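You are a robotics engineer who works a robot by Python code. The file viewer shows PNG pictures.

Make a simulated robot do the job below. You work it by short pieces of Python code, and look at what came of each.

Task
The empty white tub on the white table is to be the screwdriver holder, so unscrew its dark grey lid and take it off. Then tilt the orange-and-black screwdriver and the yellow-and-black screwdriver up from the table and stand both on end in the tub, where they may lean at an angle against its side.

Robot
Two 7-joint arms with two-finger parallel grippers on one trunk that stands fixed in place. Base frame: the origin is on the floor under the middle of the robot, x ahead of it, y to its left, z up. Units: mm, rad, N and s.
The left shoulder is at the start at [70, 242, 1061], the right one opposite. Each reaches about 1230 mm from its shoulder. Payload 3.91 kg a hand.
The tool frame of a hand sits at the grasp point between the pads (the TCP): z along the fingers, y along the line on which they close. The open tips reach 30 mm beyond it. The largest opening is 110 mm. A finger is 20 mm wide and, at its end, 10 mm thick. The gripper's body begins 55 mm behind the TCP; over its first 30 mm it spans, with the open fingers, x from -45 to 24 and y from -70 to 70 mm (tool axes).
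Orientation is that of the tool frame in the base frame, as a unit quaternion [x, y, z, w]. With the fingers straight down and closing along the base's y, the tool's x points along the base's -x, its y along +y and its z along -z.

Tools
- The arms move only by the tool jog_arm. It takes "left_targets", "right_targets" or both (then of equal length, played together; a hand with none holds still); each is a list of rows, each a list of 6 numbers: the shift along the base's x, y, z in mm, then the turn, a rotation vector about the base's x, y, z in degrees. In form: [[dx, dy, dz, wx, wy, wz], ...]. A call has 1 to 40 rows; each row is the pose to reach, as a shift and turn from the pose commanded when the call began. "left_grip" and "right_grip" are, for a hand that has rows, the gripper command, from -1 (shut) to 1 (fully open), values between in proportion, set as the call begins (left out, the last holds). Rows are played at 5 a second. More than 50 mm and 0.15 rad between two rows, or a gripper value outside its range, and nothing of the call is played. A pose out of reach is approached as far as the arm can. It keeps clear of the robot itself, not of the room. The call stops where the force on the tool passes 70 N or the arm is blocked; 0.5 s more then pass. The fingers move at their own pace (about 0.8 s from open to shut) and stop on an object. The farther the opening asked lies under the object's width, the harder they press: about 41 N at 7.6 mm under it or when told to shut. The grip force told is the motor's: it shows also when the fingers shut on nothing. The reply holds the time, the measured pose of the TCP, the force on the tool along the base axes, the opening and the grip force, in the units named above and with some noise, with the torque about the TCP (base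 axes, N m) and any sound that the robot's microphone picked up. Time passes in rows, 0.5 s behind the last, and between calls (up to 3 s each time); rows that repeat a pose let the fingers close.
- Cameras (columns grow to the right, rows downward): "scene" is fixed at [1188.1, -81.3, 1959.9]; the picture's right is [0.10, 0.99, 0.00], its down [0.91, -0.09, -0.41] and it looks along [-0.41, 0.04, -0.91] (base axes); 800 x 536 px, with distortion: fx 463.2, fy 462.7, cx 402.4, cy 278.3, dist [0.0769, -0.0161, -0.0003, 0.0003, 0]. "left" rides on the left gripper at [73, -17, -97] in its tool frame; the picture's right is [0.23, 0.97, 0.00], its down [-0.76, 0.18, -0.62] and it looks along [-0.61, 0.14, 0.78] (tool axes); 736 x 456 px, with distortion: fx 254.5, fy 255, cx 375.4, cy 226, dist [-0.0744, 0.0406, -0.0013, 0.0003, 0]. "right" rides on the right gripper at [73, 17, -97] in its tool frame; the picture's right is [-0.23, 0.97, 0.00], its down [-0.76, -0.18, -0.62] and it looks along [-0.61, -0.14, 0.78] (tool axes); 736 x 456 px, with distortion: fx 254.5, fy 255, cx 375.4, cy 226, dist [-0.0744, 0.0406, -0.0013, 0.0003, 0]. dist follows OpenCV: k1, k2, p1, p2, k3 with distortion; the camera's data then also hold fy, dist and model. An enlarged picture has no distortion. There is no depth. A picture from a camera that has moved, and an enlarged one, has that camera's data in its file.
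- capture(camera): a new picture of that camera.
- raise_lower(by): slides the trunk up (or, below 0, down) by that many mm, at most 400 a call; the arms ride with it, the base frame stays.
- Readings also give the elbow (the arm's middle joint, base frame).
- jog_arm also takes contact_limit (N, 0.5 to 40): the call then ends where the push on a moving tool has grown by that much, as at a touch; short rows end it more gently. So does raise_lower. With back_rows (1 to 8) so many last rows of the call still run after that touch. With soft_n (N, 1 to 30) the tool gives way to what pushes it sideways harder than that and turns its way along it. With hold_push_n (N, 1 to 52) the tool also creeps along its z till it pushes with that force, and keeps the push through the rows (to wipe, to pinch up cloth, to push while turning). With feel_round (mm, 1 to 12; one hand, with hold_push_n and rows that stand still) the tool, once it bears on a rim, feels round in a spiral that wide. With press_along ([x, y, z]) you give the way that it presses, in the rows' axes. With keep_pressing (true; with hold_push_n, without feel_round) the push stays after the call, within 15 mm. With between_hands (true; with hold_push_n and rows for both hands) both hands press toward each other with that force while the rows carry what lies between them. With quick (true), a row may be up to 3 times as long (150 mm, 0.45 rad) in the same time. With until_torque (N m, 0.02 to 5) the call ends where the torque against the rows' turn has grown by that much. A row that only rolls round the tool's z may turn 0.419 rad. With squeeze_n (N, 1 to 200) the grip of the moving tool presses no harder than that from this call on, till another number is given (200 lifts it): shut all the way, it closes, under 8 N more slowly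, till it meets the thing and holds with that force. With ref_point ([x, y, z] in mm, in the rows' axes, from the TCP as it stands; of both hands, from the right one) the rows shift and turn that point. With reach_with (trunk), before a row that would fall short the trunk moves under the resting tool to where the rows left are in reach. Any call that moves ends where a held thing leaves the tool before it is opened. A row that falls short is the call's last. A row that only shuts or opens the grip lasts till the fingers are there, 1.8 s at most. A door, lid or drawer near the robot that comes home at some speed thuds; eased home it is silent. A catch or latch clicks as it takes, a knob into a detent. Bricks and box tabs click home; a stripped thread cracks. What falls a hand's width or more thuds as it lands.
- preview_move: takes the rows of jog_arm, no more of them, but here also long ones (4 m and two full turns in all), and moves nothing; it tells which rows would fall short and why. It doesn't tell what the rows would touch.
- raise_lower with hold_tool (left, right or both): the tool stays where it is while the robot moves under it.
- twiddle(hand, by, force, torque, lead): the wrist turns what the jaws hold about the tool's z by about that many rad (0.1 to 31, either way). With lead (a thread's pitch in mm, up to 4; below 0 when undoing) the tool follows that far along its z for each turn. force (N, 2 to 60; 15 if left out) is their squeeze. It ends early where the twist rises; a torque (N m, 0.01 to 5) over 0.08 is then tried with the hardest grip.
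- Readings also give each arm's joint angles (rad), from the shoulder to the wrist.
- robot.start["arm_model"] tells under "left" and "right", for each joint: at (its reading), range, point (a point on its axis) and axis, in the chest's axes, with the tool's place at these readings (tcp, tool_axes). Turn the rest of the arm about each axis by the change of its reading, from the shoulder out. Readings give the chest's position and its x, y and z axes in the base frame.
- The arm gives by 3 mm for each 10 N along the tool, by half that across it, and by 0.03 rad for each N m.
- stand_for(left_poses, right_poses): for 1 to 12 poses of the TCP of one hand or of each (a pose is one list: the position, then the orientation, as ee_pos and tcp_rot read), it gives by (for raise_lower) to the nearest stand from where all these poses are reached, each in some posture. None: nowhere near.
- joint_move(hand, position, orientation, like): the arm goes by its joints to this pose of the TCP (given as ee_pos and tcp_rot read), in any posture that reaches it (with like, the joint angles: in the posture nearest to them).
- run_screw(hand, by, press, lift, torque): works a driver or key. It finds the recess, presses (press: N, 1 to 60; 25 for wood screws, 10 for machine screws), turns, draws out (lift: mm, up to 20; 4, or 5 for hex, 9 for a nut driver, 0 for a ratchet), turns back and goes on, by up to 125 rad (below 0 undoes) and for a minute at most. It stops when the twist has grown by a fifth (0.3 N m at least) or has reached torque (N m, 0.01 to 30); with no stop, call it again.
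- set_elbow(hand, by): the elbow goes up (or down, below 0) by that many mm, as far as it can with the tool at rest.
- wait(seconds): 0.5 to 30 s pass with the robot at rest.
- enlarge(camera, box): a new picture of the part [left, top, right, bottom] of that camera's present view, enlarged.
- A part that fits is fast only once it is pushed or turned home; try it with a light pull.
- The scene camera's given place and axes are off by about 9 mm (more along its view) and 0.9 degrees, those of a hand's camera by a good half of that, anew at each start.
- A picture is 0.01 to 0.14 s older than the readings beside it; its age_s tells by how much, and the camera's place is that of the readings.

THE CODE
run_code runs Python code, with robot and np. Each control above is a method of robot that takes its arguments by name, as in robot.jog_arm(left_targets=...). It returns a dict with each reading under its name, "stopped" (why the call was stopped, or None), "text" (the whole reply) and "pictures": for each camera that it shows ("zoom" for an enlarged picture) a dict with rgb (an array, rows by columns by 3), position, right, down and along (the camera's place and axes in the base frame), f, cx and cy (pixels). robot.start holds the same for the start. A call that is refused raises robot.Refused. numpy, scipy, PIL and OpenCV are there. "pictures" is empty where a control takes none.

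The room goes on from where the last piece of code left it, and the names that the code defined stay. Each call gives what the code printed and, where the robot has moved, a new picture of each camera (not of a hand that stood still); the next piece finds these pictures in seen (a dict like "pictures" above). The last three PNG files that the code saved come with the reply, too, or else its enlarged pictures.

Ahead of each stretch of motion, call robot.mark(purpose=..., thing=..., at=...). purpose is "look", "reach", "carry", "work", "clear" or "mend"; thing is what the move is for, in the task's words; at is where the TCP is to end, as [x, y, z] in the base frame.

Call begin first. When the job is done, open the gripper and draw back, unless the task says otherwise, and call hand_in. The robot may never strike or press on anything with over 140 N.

Request:
begin()

```text
The code runs in /workdir/runs/start0.
clock: 0.0
left_ee_pos: [667.7, 370.6, 1299.2]
left_tcp_rot: [0.0, 1.0, -0.001, 0.0]
left_force: [-0.5, 0.3, -0.9]
left_torque: [0.0, -0.01, -0.01]
left_finger_gap: 110.1
left_finger_force: 0.1
left_joint angles: [2.241, 0.984, -1.613, 1.705, 2.033, -2.014, 0.82]
left_elbow: [330.9, 673.4, 1265.8]
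right_ee_pos: [606.3, -212.3, 1338.2]
right_tcp_rot: [0.0, 1.0, -0.002, 0.0]
right_force: [-0.9, 0.0, -0.3]
right_torque: [-0.03, 0.01, -0.02]
right_finger_gap: 110.2
right_finger_force: 0.1
right_joint angles: [2.197, 0.806, -1.426, 1.801, 2.173, -2.011, 1.166]
right_elbow: [391.0, -610.4, 1301.4]
trunk travel left (down, up): [-506.0, 434.0]
chest position: [10.2, 1.4, 1060.2]
chest axes: [[1.0, 0.0, -0.0082], [0.0, 1.0, -0.0009], [0.0082, 0.0009, 1.0]]
at 0 s; pictures: scene, right, left
```

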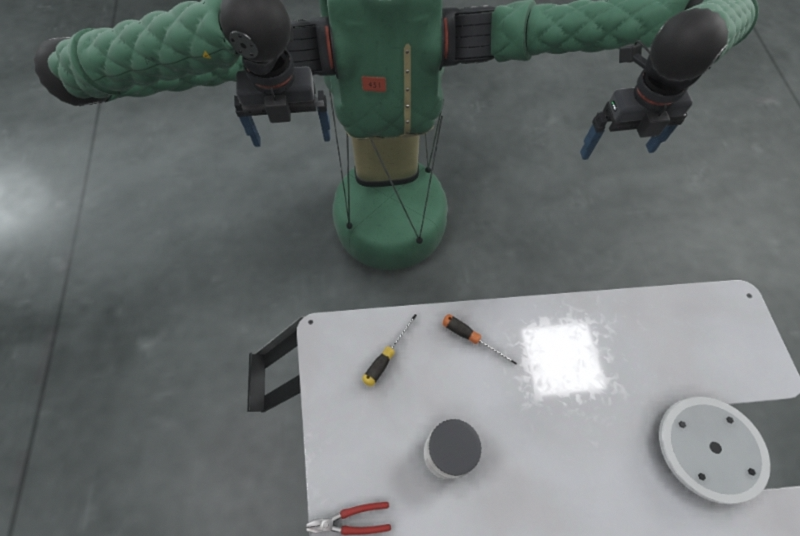

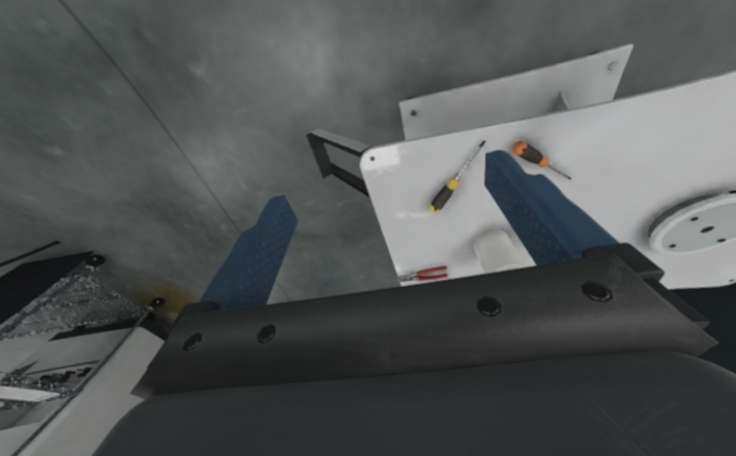

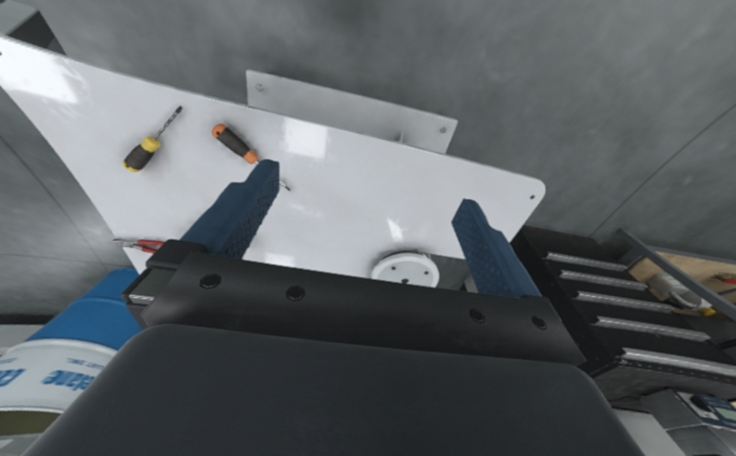

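```python
import json
s=robot.start
print(s.keys())
for k,v in s['pictures'].items():
    print(k,{a:(b if a!='rgb' else b.shape) for a,b in v.items()})
print(s['arm_model'])
from PIL import Image
z1=robot.enlarge(camera='scene',box=[400,395,520,495])
z2=robot.enlarge(camera='scene',box=[340,290,540,410])
for z in (z1,z2):
    print({a:(b if a!='rgb' else b.shape) for a,b in z['pictures']['zoom'].items()})
print(z1['text'])
```

```text
dict_keys(['stopped', 'text', 'clock', 'left_ee_pos', 'left_tcp_rot', 'left_force', 'left_torque', 'left_finger_gap', 'left_finger_force', 'left_joint angles', 'left_elbow', 'right_ee_pos', 'right_tcp_rot', 'right_force', 'right_torque', 'right_finger_gap', 'right_finger_force', 'right_joint angles', 'right_elbow', 'trunk travel left (down, up)', 'chest position', 'chest axes', 'pictures', 'arm_model'])
scene {'position': array([1188.1,  -81.3, 1959.9]), 'right': array([0.1026, 0.9947, 0.    ]), 'down': array([ 0.9068, -0.0935, -0.4111]), 'along': array([-0.4089,  0.0422, -0.9116]), 'f': 463.2, 'cx': 402.4, 'cy': 278.3, 'fy': 462.7, 'dist': array([ 0.0769, -0.0161, -0.0003,  0.0003,  0.    ]), 'model': 'radial', 'age_s': 0.022, 'rgb': (536, 800, 3)}
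right {'position': array([ 532.1, -194. , 1435. ]), 'right': array([ 2.273e-01,  9.738e-01, -1.000e-04]), 'down': array([ 0.7634, -0.1782,  0.6208]), 'along': array([ 0.6046, -0.1412, -0.7839]), 'f': 254.5, 'cx': 375.4, 'cy': 226.0, 'fy': 255.0, 'dist': array([-0.0744,  0.0406, -0.0013,  0.0003,  0.    ]), 'model': 'radial', 'age_s': 0.043, 'rgb': (456, 736, 3)}
left {'position': array([ 593.1,  355.8, 1397. ]), 'right': array([-2.268e-01,  9.740e-01, -1.000e-04]), 'down': array([0.763 , 0.1777, 0.6215]), 'along': array([ 0.6054,  0.1409, -0.7834]), 'f': 254.5, 'cx': 375.4, 'cy': 226.0, 'fy': 255.0, 'dist': array([-0.0744,  0.0406, -0.0013,  0.0003,  0.    ]), 'model': 'radial', 'age_s': 0.053, 'rgb': (456, 736, 3)}
{'left': {'at': [2.241, 0.98384, -1.61286, 1.70606, 2.03296, -2.01376, 0.82013], 'range': [[-1.15192, 2.96706], [-0.40143, 2.56563], [-2.56563, 2.56563], [0.03491, 2.51327], [-2.86234, 2.86234], [-2.00713, 2.00713], [-3.00197, 3.00197]], 'point': [[61.3, 155.0, 1.4], [61.3, 241.6, 1.4], [131.2, 376.6, 57.9], [319.5, 671.2, 207.9], [436.1, 593.4, 293.1], [643.1, 369.1, 441.6], [643.9, 369.1, 386.6]], 'axis': [[0.0, -1.0, -0.0009], [-0.6276, -0.0007, 0.7786], [-0.4312, -0.8324, -0.3483], [0.5998, 0.0239, -0.7998], [-0.6098, 0.6609, -0.4375], [-0.7312, -0.6821, -0.0113], [-0.015, -0.0005, 0.9999]], 'slides': [False, False, False, False, False, False, False], 'tcp': [645.9, 369.2, 251.6], 'tool_axes': [[-0.9999, 0.0, -0.015], [0.0, 1.0, 0.0005], [0.015, 0.0005, -0.9999]]}, 'right': {'at': [2.19719, 0.80704, -1.42663, 1.80153, 2.17259, -2.01097, 1.16536], 'range': [[-1.15192, 2.96706], [-0.40143, 2.56563], [-2.56563, 2.56563], [0.03491, 2.51327], [-2.86234, 2.86234], [-2.00713, 2.00713], [-3.00197, 3.00197]], 'point': [[61.3, -156.8, 1.1], [61.3, -243.4, 1.0], [151.6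, -360.6, 67.5], [380.7, -608.8, 242.5], [460.9, -496.3, 330.9], [579.7, -214.2, 477.6], [580.5, -214.2, 422.6]], 'axis': [[0.0, -1.0, -0.0009], [0.5929, 0.0007, -0.8053], [0.5569, -0.7226, 0.4095], [-0.6703, -0.1, 0.7353], [0.35, 0.8311, 0.4321], [0.9189, -0.3943, 0.0141], [0.0156, 0.0006, -0.9999]], 'slides': [False, False, False, False, False, False, False], 'tcp': [582.6, -214.1, 287.6], 'tool_axes': [[-0.9999, -0.0002, -0.0156], [-0.0002, 1.0, 0.0006], [0.0156, 0.0006, -0.9999]]}}
{'position': array([1188.1,  -81.3, 1959.9]), 'right': array([0.1026, 0.9947, 0.    ]), 'down': array([ 0.9068, -0.0935, -0.4111]), 'along': array([-0.4089,  0.0422, -0.9116]), 'f': 2540.9, 'cx': 87.2, 'cy': -634.9, 'age_s': 0.022, 'rgb': (538, 800, 3)}
{'position': array([1188.1,  -81.3, 1959.9]), 'right': array([0.1026, 0.9947, 0.    ]), 'down': array([ 0.9068, -0.0935, -0.4111]), 'along': array([-0.4089,  0.0422, -0.9116]), 'f': 1862.1, 'cx': 250.4, 'cy': -18.1, 'age_s': 0.022, 'rgb': (538, 800, 3)}
5.49 times; it has an f, cx and cy of its own
at 0 s; pictures: 002_zoom.png, 003_zoom.png
```

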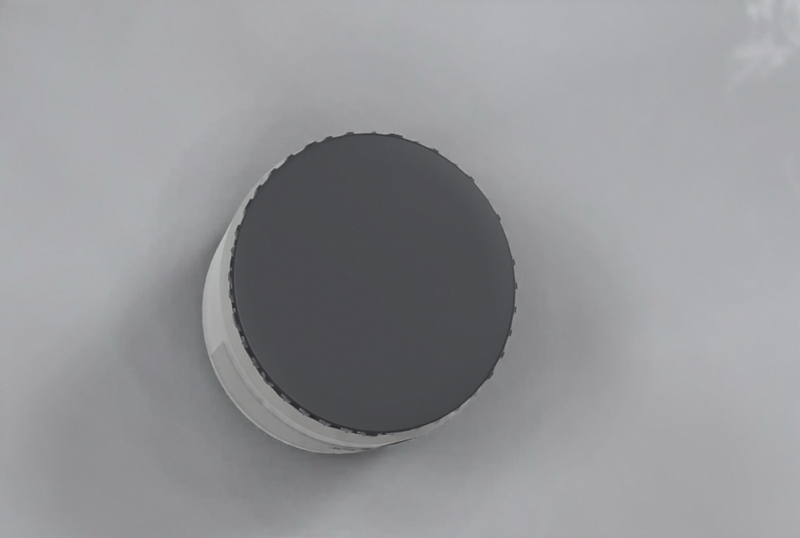

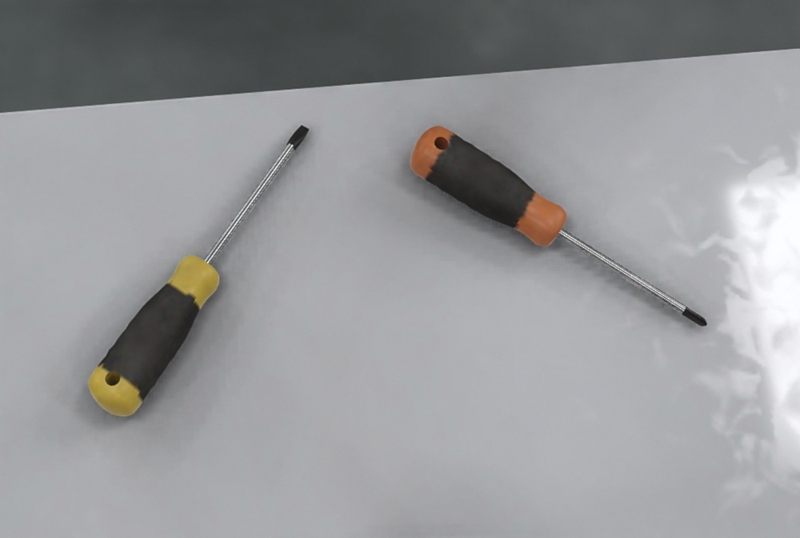

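```python
Z={}
Z['s_tub']=z1['pictures']['zoom'];Z['s_sd']=z2['pictures']['zoom']
Z['r_tub']=robot.enlarge(camera='right',box=[430,205,560,290])['pictures']['zoom']
Z['r_sd']=robot.enlarge(camera='right',box=[410,115,590,230])['pictures']['zoom']
Z['l_sd']=robot.enlarge(camera='left',box=[110,85,310,210])['pictures']['zoom']
for k,z in Z.items():
    print(k,{a:(b if a!='rgb' else b.shape) for a,b in z.items()})
```

```text
s_tub {'position': array([1188.1,  -81.3, 1959.9]), 'right': array([0.1026, 0.9947, 0.    ]), 'down': array([ 0.9068, -0.0935, -0.4111]), 'along': array([-0.4089,  0.0422, -0.9116]), 'f': 2540.9, 'cx': 87.2, 'cy': -634.9, 'age_s': 0.022, 'rgb': (538, 800, 3)}
s_sd {'position': array([1188.1,  -81.3, 1959.9]), 'right': array([0.1026, 0.9947, 0.    ]), 'down': array([ 0.9068, -0.0935, -0.4111]), 'along': array([-0.4089,  0.0422, -0.9116]), 'f': 1862.1, 'cx': 250.4, 'cy': -18.1, 'age_s': 0.022, 'rgb': (538, 800, 3)}
r_tub {'position': array([ 532.1, -194. , 1435. ]), 'right': array([ 2.273e-01,  9.738e-01, -1.000e-04]), 'down': array([ 0.7634, -0.1782,  0.6208]), 'along': array([ 0.6046, -0.1412, -0.7839]), 'f': 1321.6, 'cx': -268.7, 'cy': 111.0, 'age_s': 0.043, 'rgb': (454, 736, 3)}
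r_sd {'position': array([ 532.1, -194. , 1435. ]), 'right': array([ 2.273e-01,  9.738e-01, -1.000e-04]), 'down': array([ 0.7634, -0.1782,  0.6208]), 'along': array([ 0.6046, -0.1412, -0.7839]), 'f': 976.1, 'cx': -123.8, 'cy': 437.6, 'age_s': 0.043, 'rgb': (454, 736, 3)}
l_sd {'position': array([ 593.1,  355.8, 1397. ]), 'right': array([-2.268e-01,  9.740e-01, -1.000e-04]), 'down': array([0.763 , 0.1777, 0.6215]), 'along': array([ 0.6054,  0.1409, -0.7834]), 'f': 896.2, 'cx': 966.5, 'cy': 510.9, 'age_s': 0.053, 'rgb': (454, 736, 3)}
at 0 s; pictures: 004_zoom.png, 005_zoom.png, 006_zoom.png
```

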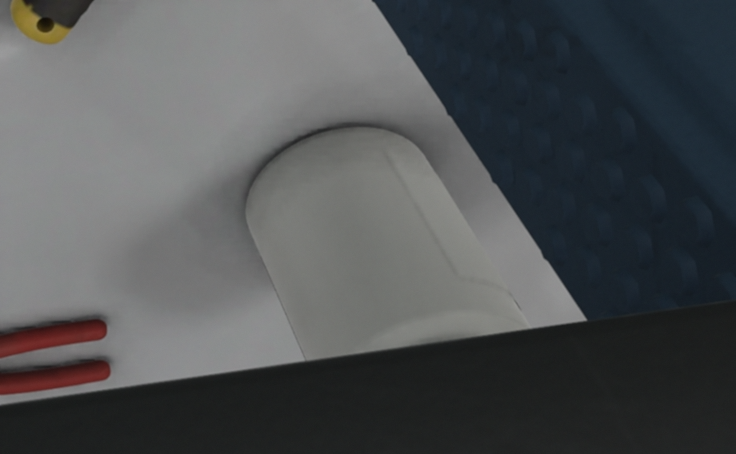

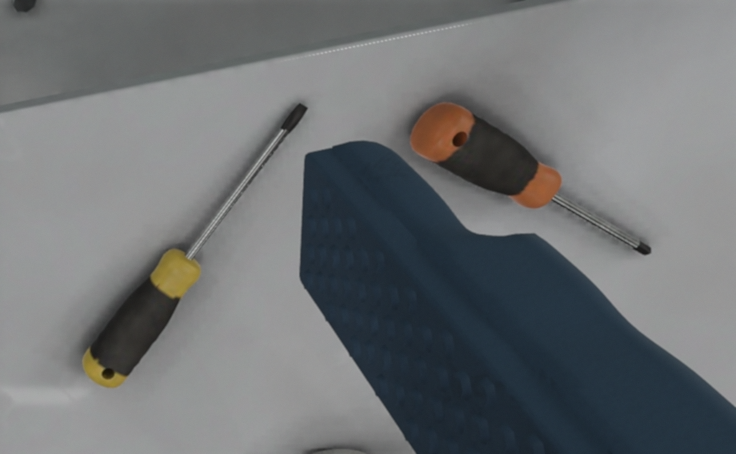

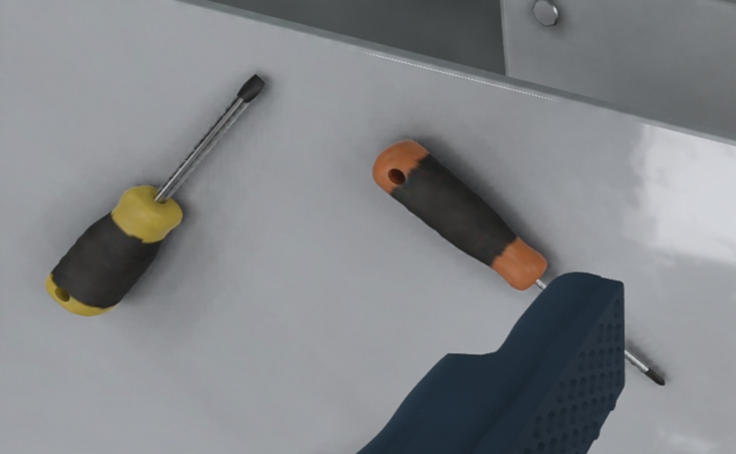

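```python
import cv2
from scipy.spatial.transform import Rotation as R
from scipy.optimize import least_squares
def ray(p,u,v):
    if 'dist' in p and p.get('dist') is not None:
        K=np.array([[p['f'],0,p['cx']],[0,p.get('fy',p['f']),p['cy']],[0,0,1]])
        x,y=cv2.undistortPointsIter(np.array([[[u,v]]],float),K,np.array(p['dist'],float),None,None,(3,100,1e-9))[0,0]
    else:
        x=(u-p['cx'])/p['f'];y=(v-p['cy'])/p['f']
    d=x*np.array(p['right'])+y*np.array(p['down'])+np.array(p['along'])
    return np.array(p['position'],float),d/np.linalg.norm(d)
def proj(p,P):
    P=np.atleast_2d(np.array(P,float))-p['position']
    c=np.stack([P@p['right'],P@p['down'],P@p['along']],1)
    x=c[:,0]/c[:,2];y=c[:,1]/c[:,2]
    if 'dist' in p and p.get('dist') is not None:
        k1,k2,p1,p2,k3=p['dist'];r2=x*x+y*y;g=1+k1*r2+k2*r2**2+k3*r2**3
        x,y=x*g+2*p1*x*y+p2*(r2+2*x*x),y*g+p1*(r2+2*y*y)+2*p2*x*y
    return np.stack([x*p['f']+p['cx'],y*p.get('fy',p['f'])+p['cy']],1)
def tri(obs):
    A=np.zeros((3,3));b=np.zeros(3);rs=[]
    for p,u,v in obs:
        o,d=ray(p,u,v);M=np.eye(3)-np.outer(d,d);A+=M;b+=M@o;rs.append((o,M))
    X=np.linalg.solve(A,b)
    return X.round(1),[round(float(np.linalg.norm(M@(X-o))),1) for o,M in rs]
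def onz(p,u,v,z):
    o,d=ray(p,u,v);return o+d*(z-o[2])/d[2]
np.set_printoptions(suppress=True,precision=3,linewidth=160)
pts={'ytip':[(305,127),(303,106),(259,77)],
'yhole':[(112,378),(108,373),(61,294)],
'yneck':[(207,262),(189,256),(160,199)],
'otip':[(706,324),(650,251),(664,383)],
'ohole':[(441,143),(460,138),(397,176)],
'oneck':[(561,232),(554,198),(538,282)]}
for k,v in pts.items():
    o=[(Z[n],*q) for n,q in zip(['s_sd','r_sd','l_sd'],v)]
    print(k,tri(o),tri(o[1:]),tri(o[:2]),tri([o[0],o[2]]))
P=s['pictures']
print('hole',tri([(P['scene'],310.5,322),(P['right'],372,159)]),tri([(P['scene'],749,295.5),(P['left'],532,197)]))
```

```text
ytip (array([795.2,   0.4, 857.6]), [6.9, 7.8, 4.2]) (array([793. ,   5. , 862.3]), [4.5, 4.5]) (array([793. ,   0.3, 855.2]), [7.0, 7.0]) (array([798.3,  -3.9, 855.3]), [3.5, 3.5])
yhole (array([ 946.2, -131.1,  881.8]), [6.0, 7.7, 4.5]) (array([ 942.6, -126.1,  886.3]), [4.9, 4.9]) (array([ 944.6, -131.2,  876.9]), [6.2, 6.2]) (array([ 949.2, -134.8,  882.9]), [3.0, 3.0])
yneck (array([878.1, -69.4, 863.4]), [6.3, 7.4, 4.8]) (array([875.9, -64.8, 867. ]), [4.9, 4.9]) (array([875.8, -69.7, 859.8]), [6.2, 6.2]) (array([881.3, -73.1, 863.5]), [3.8, 3.8])
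otip (array([943.3, 224.2, 859.4]), [6.5, 6.8, 2.6]) (array([938.7, 226.4, 865.7]), [3.0, 3.0]) (array([942.3, 224.5, 857.2]), [6.5, 6.5]) (array([946.7, 221.3, 856.4]), [2.9, 2.9])
ohole (array([823.1,  80.3, 884.3]), [7.3, 7.7, 4.3]) (array([820.7,  84.7, 888.9]), [4.3, 4.3]) (array([820.9,  79.9, 882.5]), [7.1, 7.1]) (array([826.5,  76.3, 881.6]), [3.9, 3.9])
oneck (array([881.4, 147.5, 870.3]), [8.4, 7.6, 2.3]) (array([877.5, 151.8, 876.4]), [2.0, 2.0]) (array([880.2, 146.3, 871.1]), [7.9, 7.9]) (array([884.3, 143.4, 864.3]), [3.8, 3.8])
hole (array([ 783.4, -267.3,  841.8]), [6.1, 6.1]) (array([828.9, 818.4, 858.2]), [0.4, 0.4])
at 0 s; pictures: none, as the robot has not moved
```

```python
def crop(p,box,scale,name,gain=None,grid=True,marks=None):
    im=p['rgb'][box[1]:box[3],box[0]:box[2]].astype(np.float32)
    if gain: im=np.clip((im-gain[0])*255/(gain[1]-gain[0]),0,255)
    im=cv2.resize(im.astype(np.uint8),None,fx=scale,fy=scale,interpolation=cv2.INTER_CUBIC)
    if marks is not None:
        for m in marks:
            cv2.circle(im,(int(round((m[0]-box[0]+.5)*scale-.5)),int(round((m[1]-box[1]+.5)*scale-.5))),1,(255,0,0),-1)
    Image.fromarray(im).save(name)
crop(Z['s_tub'],[170,100,560,490],2.5,'a.png',gain=(40,200))
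crop(Z['r_tub'],[200,90,600,400],2.5,'b.png',gain=(50,170))
for z in (950,980,1010):
    a=onz(Z['s_tub'],233,283,z);b=onz(Z['s_tub'],516,283,z);c=onz(Z['s_tub'],374,133,z);d=onz(Z['s_tub'],374,433,z)
    print(z,(a+b)/2,np.linalg.norm(a-b),(c+d)/2,np.linalg.norm(c-d))
for q in [(246,210),(262,170),(300,138),(350,126),(400,135),(420,150)]: print(onz(Z['r_tub'],*q,855))
for q in [(203,310),(215,375),(260,430),(330,454),(380,448)]: print(onz(Z['s_tub'],*q,855))
```

```text
950 [1121.684   33.868  950.   ] 106.10028692132775 [1120.462   33.862  950.   ] 106.2699045575311
980 [1123.657   30.447  980.   ] 102.9484811904239 [1122.472   30.441  980.   ] 103.11306018014123
1010 [1125.63    27.026 1010.   ] 99.79667545951997 [1124.481   27.02  1010.   ] 99.9562158027516
[1122.225  -17.272  855.   ]
[1091.951   -8.484  855.   ]
[1072.052   12.201  855.   ]
[1069.377   39.416  855.   ]
[1082.671   67.436  855.   ]
[1096.906   79.473  855.   ]
[1118.549  -26.534  855.   ]
[1143.57  -24.7   855.  ]
[1165.797   -9.27   855.   ]
[1177.447   17.411  855.   ]
[1177.313   37.623  855.   ]
at 0 s; pictures: a.png, b.png
```

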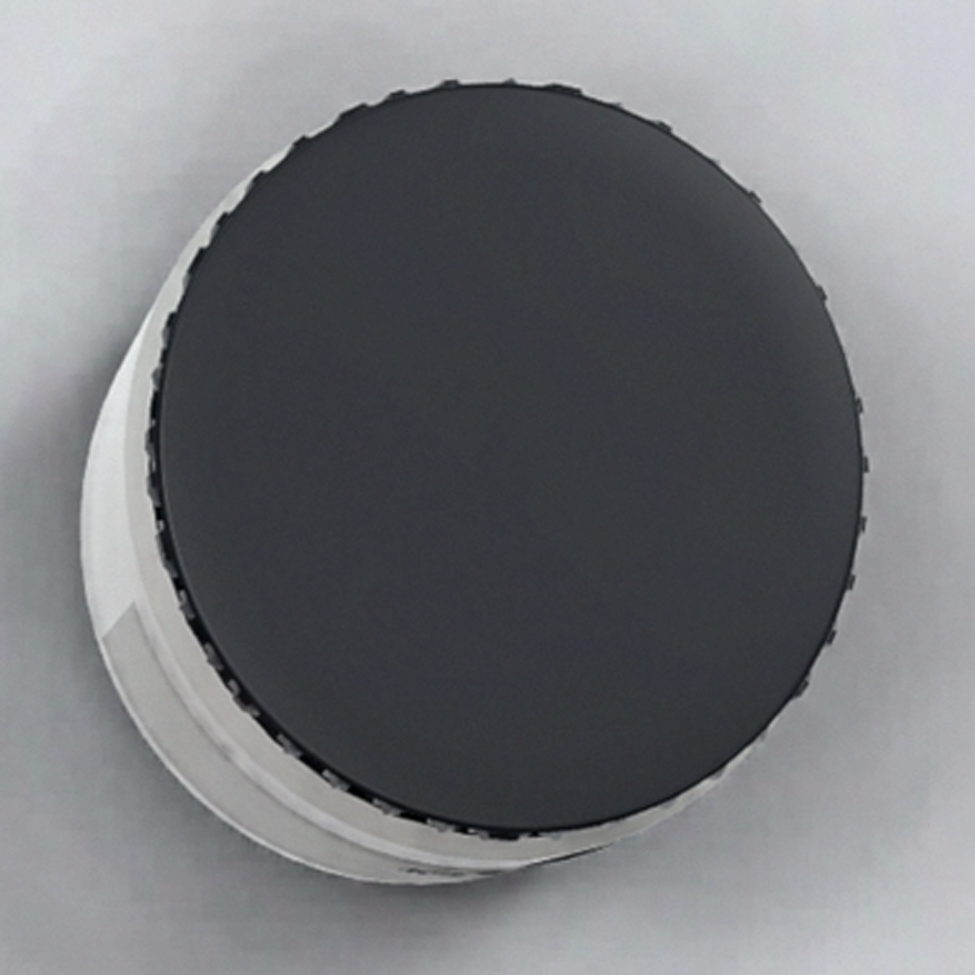

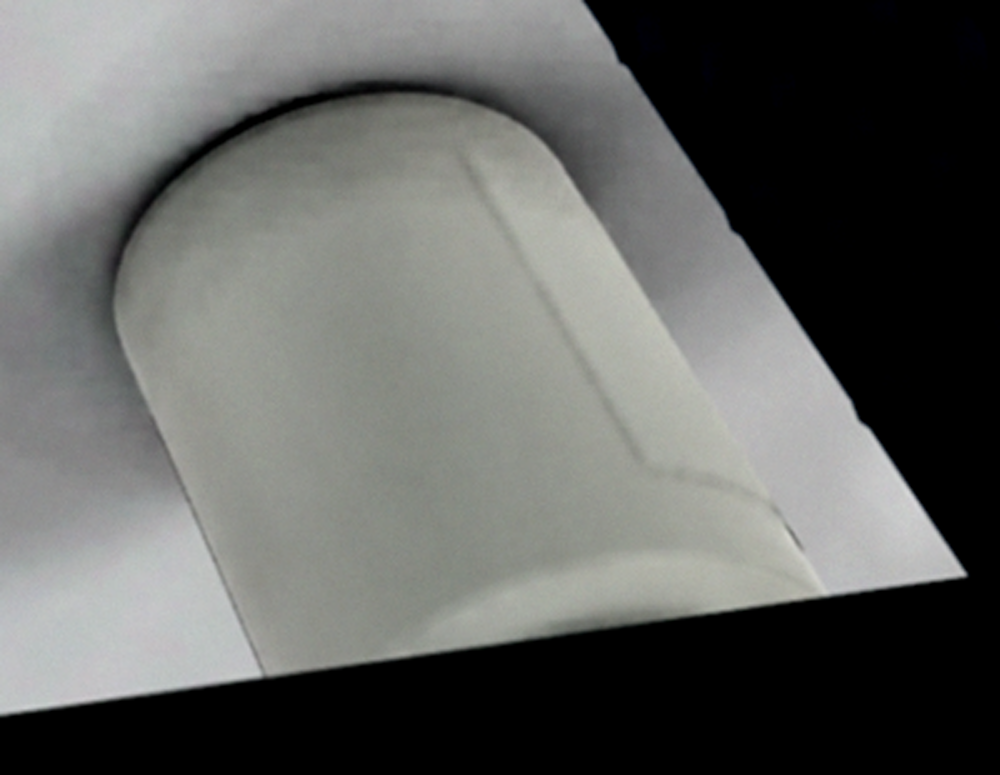

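```python
p=Z['r_tub']
def cb(x,y,box=(200,90),sc=2.5): return (box[0]+(x+.5)/sc-.5, box[1]+(y+.5)/sc-.5)
L=[cb(150,410),cb(200,525),cb(263,672)];Rr=[cb(590,210),cb(700,385),cb(826,592)]
az=lambda q:np.degrees(np.arctan2(*ray(p,*q)[1][[1,0]]))
print([az(q) for q in L],[az(q) for q in Rr])
a1=np.mean([az(q) for q in L]);a2=np.mean([az(q) for q in Rr])
for X in (1115,1122,1129):
    D=(X-p['position'][0])/np.cos(np.radians((a1+a2)/2))
    print(X,p['position'][1]+D*np.sin(np.radians((a1+a2)/2)),2*D*np.sin(np.radians(a2-a1)/2))
# heights on the near side
D=(1122-p['position'][0])/np.cos(np.radians((a1+a2)/2))
def hitcyl(p,u,v,c,r):
    o,d=ray(p,u,v);oc=o[:2]-np.array(c);A=d[:2]@d[:2];B=2*oc@d[:2];C=oc@oc-r*r
    disc=B*B-4*A*C
    if disc<0:return None
    return o+d*(-B-np.sqrt(disc))/(2*A)
for q in [(300,108),(463,150),(640,465),(560,567),(680,550),(590,622)]:
    print(q,hitcyl(p,*cb(*q),(1122,36),53))
def fitcirc(P):
    P=np.array(P)[:,:2];r=least_squares(lambda x:np.linalg.norm(P-x[:2],axis=1)-x[2],[*P.mean(0),50]);return r.x,np.abs(r.fun).max()
ca=lambda x,y:cb(x,y,(170,100))
print(fitcirc([onz(Z['s_tub'],*ca(*q),858) for q in [(82,480),(81,540),(100,645),(150,735),(220,808),(300,858),(380,880),(440,883)]]))
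print(fitcirc([onz(p,*cb(*q),858) for q in [(114,300),(125,245),(160,197),(220,148),(300,108),(390,90),(460,98),(520,125),(555,158)]]))
```

```text
[np.float64(16.39671308677625), np.float64(16.377352063867015), np.float64(16.338970130277758)] [np.float64(25.862308627082875), np.float64(25.845851643477587), np.float64(25.77108081384636)]
1115 30.90734478975753 102.98991671297814
1122 33.608239306018106 104.22671447758759
1129 36.30913382227871 105.46351224219704
(300, 108) [1070.637   22.93   855.079]
(463, 150) [1070.96    50.281  876.895]
(640, 465) [1070.335   47.82   973.639]
(560, 567) [1070.361   24.065  995.758]
(680, 550) [1069.917   45.819  996.332]
(590, 622) [1070.376   24.002 1009.805]
(array([1123.732,   26.582,   54.045]), np.float64(0.36571196434194775))
(array([1118.205,   32.636,   51.242]), np.float64(0.5951148689267285))
at 0 s; pictures: none, as the robot has not moved
```

```python
from scipy.spatial.transform import Slerp
def frame(z,x):
    z=np.array(z,float);z/=np.linalg.norm(z);x=np.array(x,float);x=x-z*(x@z);x/=np.linalg.norm(x)
    return R.from_matrix(np.stack([x,np.cross(z,x),z],1))
def side(head,pitch,up=True):
    h,pp=np.radians(head),np.radians(pitch)
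    return frame([np.cos(h)*np.cos(pp),np.sin(h)*np.cos(pp),-np.sin(pp)],[0,0,1 if up else -1])
def down(yaw): return R.from_euler('z',yaw,degrees=True)*R.from_quat([0,1,0,0])
for x in (1122,1080,1050,1020,1000):
    print(x,robot.stand_for(left_poses=[[x,31,1045,0,1,0,0]])['text'])
print(robot.stand_for(right_poses=[[1112,26,945,*side(25,7).as_quat()],[1000,26,945,*side(25,7).as_quat()]])['text'])
AM=s['arm_model']
def fk(h,q,st):
    m=AM[h];Rm=np.eye(3);t=np.zeros(3);pts=[];ax=[]
    for i in range(7):
        a=np.array(m['axis'][i]);a=a/np.linalg.norm(a);p0=np.array(m['point'][i])
        pts.append(Rm@p0+t);ax.append(Rm@a)
        Ri=R.from_rotvec(a*(q[i]-m['at'][i])).as_matrix()
        t=t+Rm@(p0-Ri@p0);Rm=Rm@Ri
    C=np.array(st['chest axes']).T;c=np.array(st['chest position'])
    return C@(Rm@np.array(m['tcp'])+t)+c, R.from_matrix(C@Rm@np.array(m['tool_axes']).T), np.array(pts)@C.T+c, np.array(ax)@C.T
for h in ('left','right'):
    f=fk(h,s[h+'_joint angles'],s);print(f[0],f[1].as_quat(),f[2])
crop(s['pictures']['scene'],[200,0,400,170],4,'a.png')
zz=robot.enlarge(camera='scene',box=[200,0,380,160])['pictures']['zoom'];Z['s_rh']=zz;Image.fromarray(zz['rgb']).save('a.png')
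zz=robot.enlarge(camera='scene',box=[560,10,750,170])['pictures']['zoom'];Z['s_lh']=zz;Image.fromarray(zz['rgb']).save('b.png')
```

```text
1122 by: None
1080 by: None
1050 by: None
1020 by: 100.0
1000 by: 100.0
by: 0.0
[ 658.39   371.271 1306.296] [-0.     1.    -0.     0.003] [[  71.511  156.401 1060.958]
 [  71.511  243.001 1060.88 ]
 [ 141.858  378.066 1116.672]
 [ 331.354  672.84  1264.829]
 [ 448.74   595.294 1349.184]
 [ 657.201  371.439 1496.319]
 [ 657.535  371.362 1441.312]]
[ 595.141 -211.866 1343.474] [-0.     1.    -0.     0.004] [[  71.509 -155.399 1060.938]
 [  71.508 -241.999 1060.916]
 [ 162.465 -359.022 1126.836]
 [ 393.226 -606.767 1300.305]
 [ 474.053 -494.139 1387.974]
 [ 593.826 -211.836 1533.498]
 [ 594.167 -211.874 1478.492]]
at 0 s; pictures: scene, a.png, b.png
```

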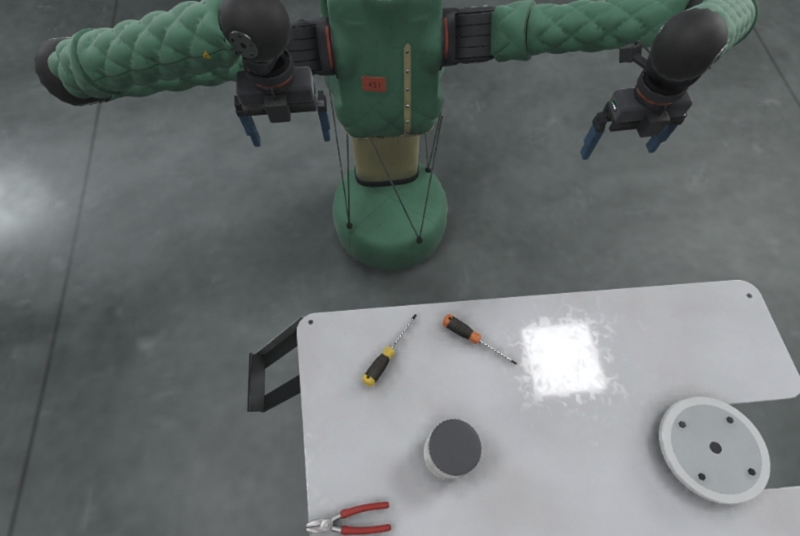

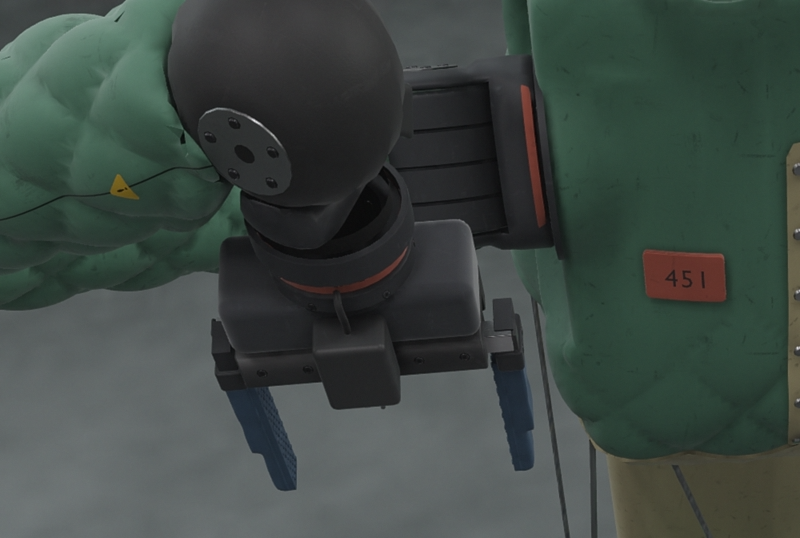

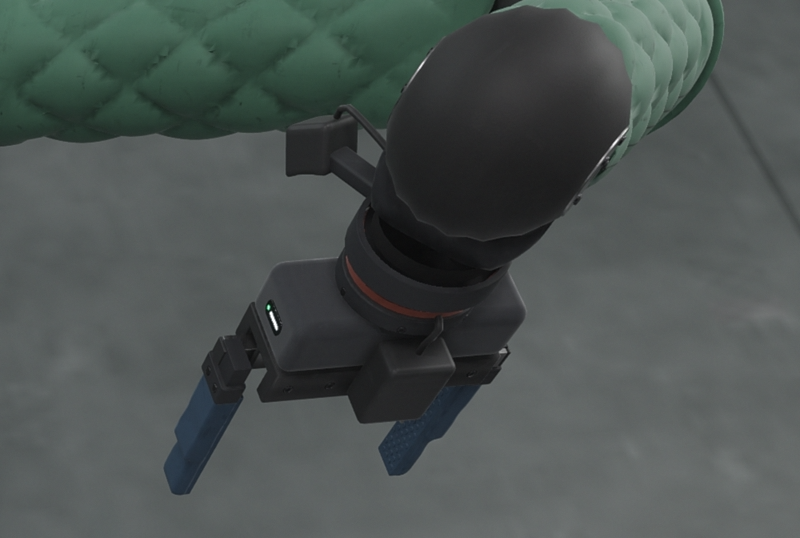

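```python
def ikpath(h,q,st,poses,dz=0):
    st=dict(st);st['chest position']=np.array(st['chest position'])+[0,0,dz]
    q=np.array(q,float);out=[];rg=np.array(AM[h]['range'])
    for P,Q in poses:
        for it in range(30):
            p,r,pts,ax=fk(h,q,st)
            e=np.r_[(P-p)/500,(Q*r.inv()).as_rotvec()]
            if np.linalg.norm(e)<1e-4:break
            J=np.vstack([np.cross(ax,p-pts).T/500,ax.T])
            dq=J.T@np.linalg.solve(J@J.T+1e-4*np.eye(6),e)
            q=q+dq*min(1,.2/np.abs(dq).max())
        out.append(np.r_[q,pts[3],np.linalg.norm(e)])
    return np.array(out)
from scipy.interpolate import PchipInterpolator
def path(wps,step=40,ang=0.13,ease=True,n=None):
    # smooth path through (pos,rot) waypoints
    Ps=np.array([w[0] for w in wps],float);Rs=R.concatenate([w[1] for w in wps])
    seg=[max(np.linalg.norm(Ps[i+1]-Ps[i])/step,(Rs[i+1]*Rs[i].inv()).magnitude()/ang,1e-3) for i in range(len(wps)-1)]
    t=np.r_[0,np.cumsum(seg)];f=PchipInterpolator(t,Ps);g=Slerp(t,Rs)
    N=n or max(1,int(np.ceil(t[-1])))
    while True:
        w=np.ones(N)
        if ease and N>=5: w[0]=w[-1]=.5
        u=np.clip(np.cumsum(w)/w.sum()*t[-1],0,t[-1]);uu=np.r_[0,u]
        dp=np.linalg.norm(np.diff(f(uu),axis=0),axis=1).max();rr=g(uu);da=(rr[1:]*rr[:-1].inv()).magnitude().max()
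        if n or (dp<min(49,step*1.2) and da<min(.148,ang*1.12)):break
        N+=1
    return [(f(x),g(x)) for x in u]
def rows(cur,poses): return [[*map(float,P-cur[0]),*map(float,(Q*cur[1].inv()).as_rotvec(degrees=True))] for P,Q in poses]
CMD={h:(np.array(s[h+'_ee_pos'],float),R.from_quat(s[h+'_tcp_rot'])) for h in('left','right')}
T=np.array([1122,31.])
for head in (25,35):
    Qs=side(head,8);hz=np.array([np.cos(np.radians(head)),np.sin(np.radians(head)),0])
    pre=np.r_[T,960]-hz*125
    print(pre,(Qs*CMD['right'][1].inv()).as_rotvec(degrees=True))
    pp=path([CMD['right'],(pre,Qs)])
    print(len(pp));print(ikpath('right',s['right_joint angles'],s,pp)[::3])
    print(robot.preview_move(right_targets=rows(CMD['right'],pp))['text'])
```

```text
[1008.712  -21.827  960.   ] [ 104.781   22.977 -120.522]
22
[[   2.17     0.802   -1.439    1.779    2.167   -1.97     1.195  400.896 -605.275 1291.999    0.   ]
 [   2.07     0.825   -1.462    1.755    2.185   -1.696    1.435  415.715 -614.099 1253.077    0.   ]
 [   1.964    0.848   -1.481    1.754    2.166   -1.387    1.661  426.278 -623.147 1211.663    0.   ]
 [   1.862    0.86    -1.51     1.765    2.104   -1.045    1.905  435.907 -627.506 1172.523    0.   ]
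 [   1.788    0.844   -1.58     1.772    1.963   -0.677    2.228  449.523 -621.512 1144.172    0.   ]
 [   1.826    0.775   -1.797    1.755    1.518   -0.282    2.929  471.9   -594.632 1156.798    0.   ]
 [   1.418    0.68    -1.39     1.69     0.628   -0.461    3.782  510.871 -553.65  1000.196    0.   ]
 [   1.17     0.516   -1.126    1.587    0.244   -0.631    4.092  526.119 -479.492  885.483    0.   ]]
every row is in reach
[1019.606  -40.697  960.   ] [  98.924   30.941 -113.779]
21
[[   2.169    0.802   -1.44     1.777    2.168   -1.972    1.193  401.378 -605.006 1291.732    0.   ]
 [   2.061    0.819   -1.466    1.737    2.201   -1.708    1.423  419.122 -611.961 1251.061    0.   ]
 [   1.948    0.837   -1.484    1.716    2.205   -1.409    1.63   432.48  -619.005 1207.292    0.   ]
 [   1.835    0.844   -1.505    1.707    2.182   -1.078    1.84   444.377 -621.681 1164.202    0.   ]
 [   1.739    0.827   -1.549    1.696    2.117   -0.717    2.086  459.306 -614.869 1127.528    0.   ]
 [   1.723    0.768   -1.7      1.663    1.962   -0.313    2.475  481.84  -591.392 1119.292    0.   ]
 [   2.047    0.483   -2.383    1.588    2.218    0.346    2.866  520.134 -470.482 1261.895    0.   ]]
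every row is in reach
at 0 s; pictures: scene
```

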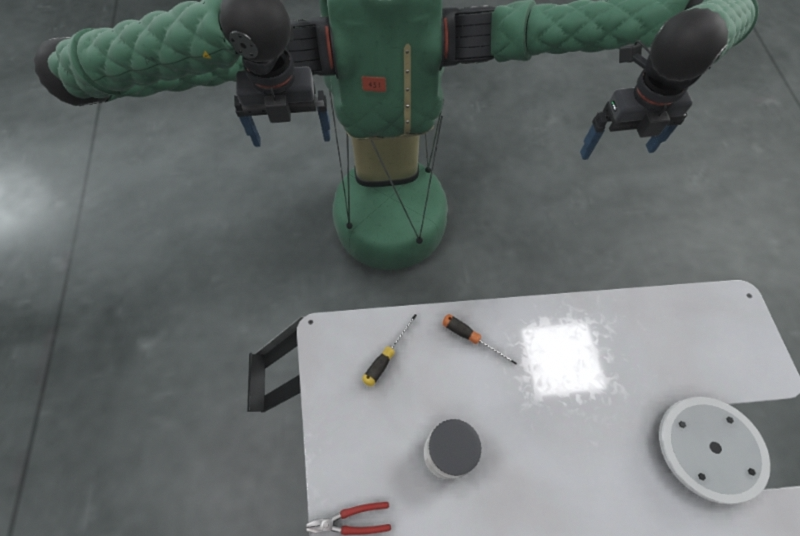

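```python
def ypr(head,pitch,roll):
    # roll 0 = camera under the hand
    return R.from_euler('z',head,degrees=True)*R.from_euler('y',pitch-90,degrees=True)*R.from_quat([0,1,0,0])*R.from_euler('z',roll,degrees=True)
print((ypr(20,8,180)*side(20,8).inv()).magnitude())
head=18
Qs=side(head,8);hz=np.array([np.cos(np.radians(head)),np.sin(np.radians(head)),0])
pre=np.r_[T,960]-hz*125
rv=(Qs*CMD['right'][1].inv()).as_rotvec();a=np.linalg.norm(rv);rv2=-rv/a*(2*np.pi-a);print(np.degrees(a))
mid=((CMD['right'][0]+pre)/2+[0,0,20],R.from_rotvec(rv2/2)*CMD['right'][1])
pp=path([CMD['right'],mid,(pre,Qs)])
pp2=pp+path([pp[-1],(np.r_[T,945]-hz*12,Qs)])
pp2+=path([pp2[-1],(np.r_[1000,40,945]-hz*12,Qs)])
print(len(pp));print(ikpath('right',s['right_joint angles'],s,[CMD['right']]+pp2,dz=120)[::2])
print(robot.preview_move(right_targets=rows(CMD['right'],pp2))['text'])
for x in (1040,1020,1000,980):
    pl=path([CMD['left'],(np.array([x,40,1045.]),down(0))])
    print(x,robot.preview_move(left_targets=rows(CMD['left'],pl))['text'])
    print(ikpath('left',s['left_joint angles'],s,[CMD['left']]+pl,dz=120)[-1])
```

```text
1.442222014787673e-16
166.5889632970048
26
[[   2.074    0.88    -1.48     1.968    2.068   -1.874    1.18   396.645 -635.299 1363.845    0.   ]
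 [   2.057    0.816   -1.511    1.95     1.963   -1.933    1.028  421.761 -610.645 1368.761    0.   ]
 [   2.037    0.739   -1.559    1.934    1.803   -1.988    0.817  450.706 -578.768 1372.38     0.   ]
 [   2.022    0.671   -1.619    1.925    1.624   -2.012    0.599  474.304 -549.045 1374.155    0.   ]
 [   2.013    0.611   -1.694    1.921    1.437   -1.998    0.384  492.897 -521.978 1375.614    0.   ]
 [   2.01     0.558   -1.781    1.92     1.249   -1.947    0.181  507.44  -497.483 1377.272    0.   ]
 [   2.009    0.51    -1.878    1.918    1.066   -1.865   -0.001  519.176 -475.256 1378.524    0.   ]
 [   2.008    0.467   -1.978    1.91     0.887   -1.758   -0.16   529.196 -455.02  1378.421    0.   ]
 [   2.002    0.427   -2.08     1.892    0.71    -1.631   -0.297  538.354 -436.429 1376.149    0.   ]
 [   1.993    0.389   -2.179    1.859    0.535   -1.486   -0.413  547.224 -418.947 1371.303    0.   ]
 [   1.977    0.352   -2.274    1.808    0.358   -1.328   -0.506  556.237 -401.833 1363.548    0.   ]
 [   1.955    0.314   -2.359    1.735    0.177   -1.158   -0.576  565.733 -384.332 1352.222    0.   ]
 [   1.922    0.276   -2.432    1.637   -0.016   -0.979   -0.619  575.907 -366.207 1335.89     0.   ]
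 [   1.888    0.248   -2.473    1.545   -0.179   -0.84    -0.628  583.927 -352.757 1318.832    0.   ]
 [   1.808    0.169   -2.453    1.303   -0.186   -0.71    -0.601  600.245 -309.545 1279.582    0.   ]
 [   1.793    0.143   -2.45     1.269   -0.174   -0.704   -0.604  603.168 -295.987 1271.929    0.   ]
 [   1.846    0.175   -2.459    1.457   -0.143   -0.829   -0.635  595.769 -313.085 1299.061    0.   ]]
right hand would fall short: row 24, 25, 33 (row 24: the arm would meet the robot's body; short by 1.0 mm and 0.14 rad; another posture of the arm reaches the last pose; with reach_with the robot looks for a place from which the rows are in reach)
1040 every row is in reach
[   1.698    0.159   -1.764    0.775    1.782   -1.541    0.601  607.819  292.476 1242.277    0.   ]
1020 every row is in reach
[   1.709    0.207   -1.766    0.887    1.781   -1.529    0.662  604.124  318.301 1247.949    0.   ]
1000 every row is in reach
[   1.72     0.248   -1.767    0.984    1.779   -1.52     0.716  599.908  340.296 1252.83     0.   ]
980 every row is in reach
[   1.729    0.284   -1.768    1.071    1.778   -1.511    0.766  595.376  359.596 1257.155    0.   ]
at 0 s; pictures: scene
```

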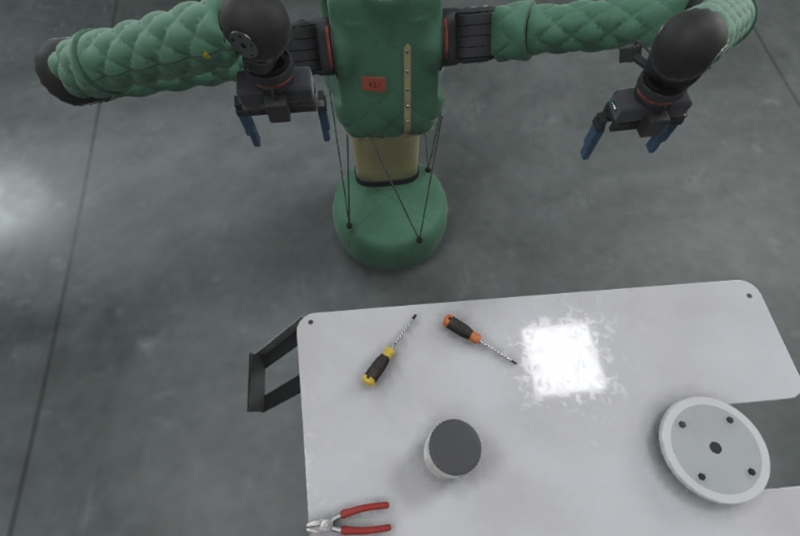

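```python
def plan_side(head,pitch,longway,dz=0,hand='right'):
    Qs=side(head,pitch);hz=np.array([np.cos(np.radians(head)),np.sin(np.radians(head)),0]);o=np.array([0,0,-dz])
    pre=np.r_[T,960]-hz*125+o
    c=(CMD[hand][0]+o,CMD[hand][1])
    rv=(Qs*c[1].inv()).as_rotvec();a=np.linalg.norm(rv)
    if longway: rv=-rv/a*(2*np.pi-a)
    mid=((c[0]+pre)/2+[0,0,20],R.from_rotvec(rv/2)*c[1])
    pp=[c]+path([c,mid,(pre,Qs)])
    pp+=path([pp[-1],(np.r_[T,945]-hz*12+o,Qs)])
    pp+=path([pp[-1],(np.r_[1020,40,945]-hz*12+o,Qs)])
    return pp
for dz in (0,100):
  for lw in (0,1):
    for head in (15,25,35,50,65):
        pp=plan_side(head,8,lw,dz)
        print(dz,lw,head,len(pp),robot.preview_move(right_targets=rows(CMD['right'],pp))['text'][:190])
```

```text
0 0 15 30 right hand would fall short: row 29, 30 (row 29: the arm would meet the robot's body; short by 27.0 mm and 0.0 rad; another posture of the arm reaches the last pose; with reach_with the robo
0 0 25 29 every row is in reach
0 0 35 28 every row is in reach
0 0 50 27 every row is in reach
0 0 65 25 every row is in reach
0 1 15 33 right hand would fall short: row 26, 32, 33 (row 26: the arm would meet the robot's body; short by 0.0 mm and 0.07 rad; another posture of the arm reaches the last pose; with reach_with the 
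0 1 25 34 every row is in reach
0 1 35 35 every row is in reach
0 1 50 37 every row is in reach
0 1 65 38 every row is in reach
100 0 15 30 right hand would fall short: row 29, 30 (row 29: the arm would meet the robot's body; short by 26.0 mm and 0.0 rad; another posture of the arm reaches the last pose; with reach_with the robo
100 0 25 29 every row is in reach
100 0 35 28 every row is in reach
100 0 50 27 every row is in reach
100 0 65 25 every row is in reach
100 1 15 33 right hand would fall short: row 26, 32, 33 (row 26: the arm would meet the robot's body; short by 1.0 mm and 0.087 rad; another posture of the arm reaches the last pose; with reach_with the
100 1 25 34 every row is in reach
100 1 35 35 every row is in reach
100 1 50 37 every row is in reach
100 1 65 38 every row is in reach
at 0 s; pictures: scene
```

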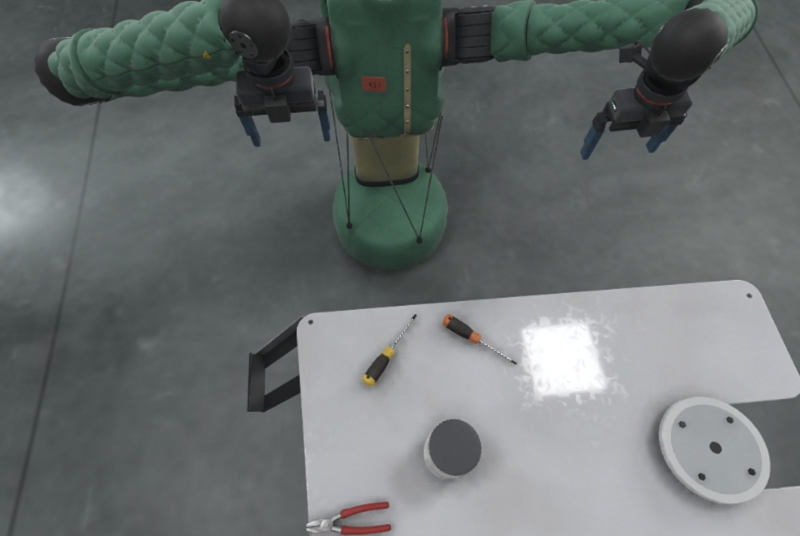

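```python
LAST=dict(s)
def show(r,hands=('left','right')):
    print('t',r['clock'],'stopped:',r['stopped'])
    for h in hands:
        print(h,'pos',r[h+'_ee_pos'],'cmd',CMD[h][0].round(1),'rerr',(R.from_quat(r[h+'_tcp_rot'])*CMD[h][1].inv()).as_rotvec(degrees=True).round(2),'F',r[h+'_force'],'T',r[h+'_torque'],'gap',r[h+'_finger_gap'],r[h+'_finger_force'])
        print('   q',r[h+'_joint angles'],'elbow',r[h+'_elbow'])
    keys=('clock','left_','right_','trunk travel','chest axes')
    print([l for l in r['text'].split('\n') if not l.startswith(keys)])
def meas(r,h): return (np.array(r[h+'_ee_pos'],float),R.from_quat(r[h+'_tcp_rot']))
def args(left,right):
    n=max(len(left or []),len(right or []));a={}
    for h,pp in (('left',left),('right',right)):
        if pp: a[h+'_targets']=rows(CMD[h],list(pp)+[pp[-1]]*(n-len(pp)))
    return a
def prev(left=None,right=None): return robot.preview_move(**args(left,right))['text']
def go(left=None,right=None,quiet=False,**kw):
    global LAST
    r=robot.jog_arm(**args(left,right),**kw);LAST=r
    for h,pp in (('left',left),('right',right)):
        if pp: CMD[h]=meas(r,h) if r['stopped'] else (np.array(pp[-1][0],float),pp[-1][1])
    if not quiet or r['stopped']: show(r)
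    return r
HEAD=32;Qs=side(HEAD,8);hz=np.array([np.cos(np.radians(HEAD)),np.sin(np.radians(HEAD)),0])
pre=np.r_[T,952]-hz*120
robot.mark(purpose='reach',thing='white tub',at=pre.tolist())
r=robot.raise_lower(by=100,hold_tool='both');show(r)
for h in CMD: CMD[h]=meas(r,h)
c=CMD['right'];rv=(Qs*c[1].inv()).as_rotvec();a=np.linalg.norm(rv);rv=-rv/a*(2*np.pi-a)
pr=path([c,((c[0]+pre)/2+[0,0,10],R.from_rotvec(rv/2)*c[1]),(pre,Qs)])
pl=path([CMD['left'],(np.array([930,240,1170.]),down(-80))],n=len(pr))
t=prev(pl,pr);print(len(pr),t)
if t.startswith('every'): r=go(pl,pr)
```

```text
t 2.0 stopped: None
left pos [667.9, 370.8, 1298.8] cmd [ 667.7  370.6 1299.2] rerr [0. 0. 0.] F [-0.3, 0.2, 0.3] T [0.03, -0.01, 0.01] gap 110.1 0.0
   q [2.152, 1.063, -1.653, 1.848, 1.969, -1.894, 0.84] elbow [316.3, 696.5, 1321.8]
right pos [606.7, -212.5, 1337.8] cmd [ 606.3 -212.3 1338.2] rerr [ 0.    0.11 -0.  ] F [0.1, 1.0, -0.4] T [0.04, 0.0, -0.01] gap 110.2 0.1
   q [2.105, 0.876, -1.466, 1.96, 2.098, -1.895, 1.189] elbow [390.1, -631.3, 1353.5]
['chest position: [9.9, -0.1, 1161.2]']
28 every row is in reach
t 8.8 stopped: None
left pos [928.2, 239.2, 1173.6] cmd [ 930.  240. 1170.] rerr [-0.15 -0.18  0.07] F [0.9, -0.6, 0.9] T [-0.01, -0.02, -0.01] gap 110.1 0.0
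   q [1.855, 0.625, -1.634, 1.318, 1.759, -1.719, -0.693] elbow [512.8, 528.6, 1290.8]
right pos [1018.5, -34.1, 953.8] cmd [1020.2  -32.6  952. ] rerr [ 0.09  0.29 -0.16] F [-1.2, -0.1, -0.3] T [-0.02, 0.01, -0.02] gap 110.2 0.0
   q [1.752, 0.483, -2.185, 1.531, -0.525, -0.525, -0.712] elbow [557.6, -465.1, 1229.6]
["left joints allow a turn about the tool's z of: [2.269, -3.665]", "right joints allow a turn about the tool's z of: [6.283, -2.618]", 'chest position: [13.7, 1.2, 1160.4]']
at 9 s; pictures: scene, right, left
```

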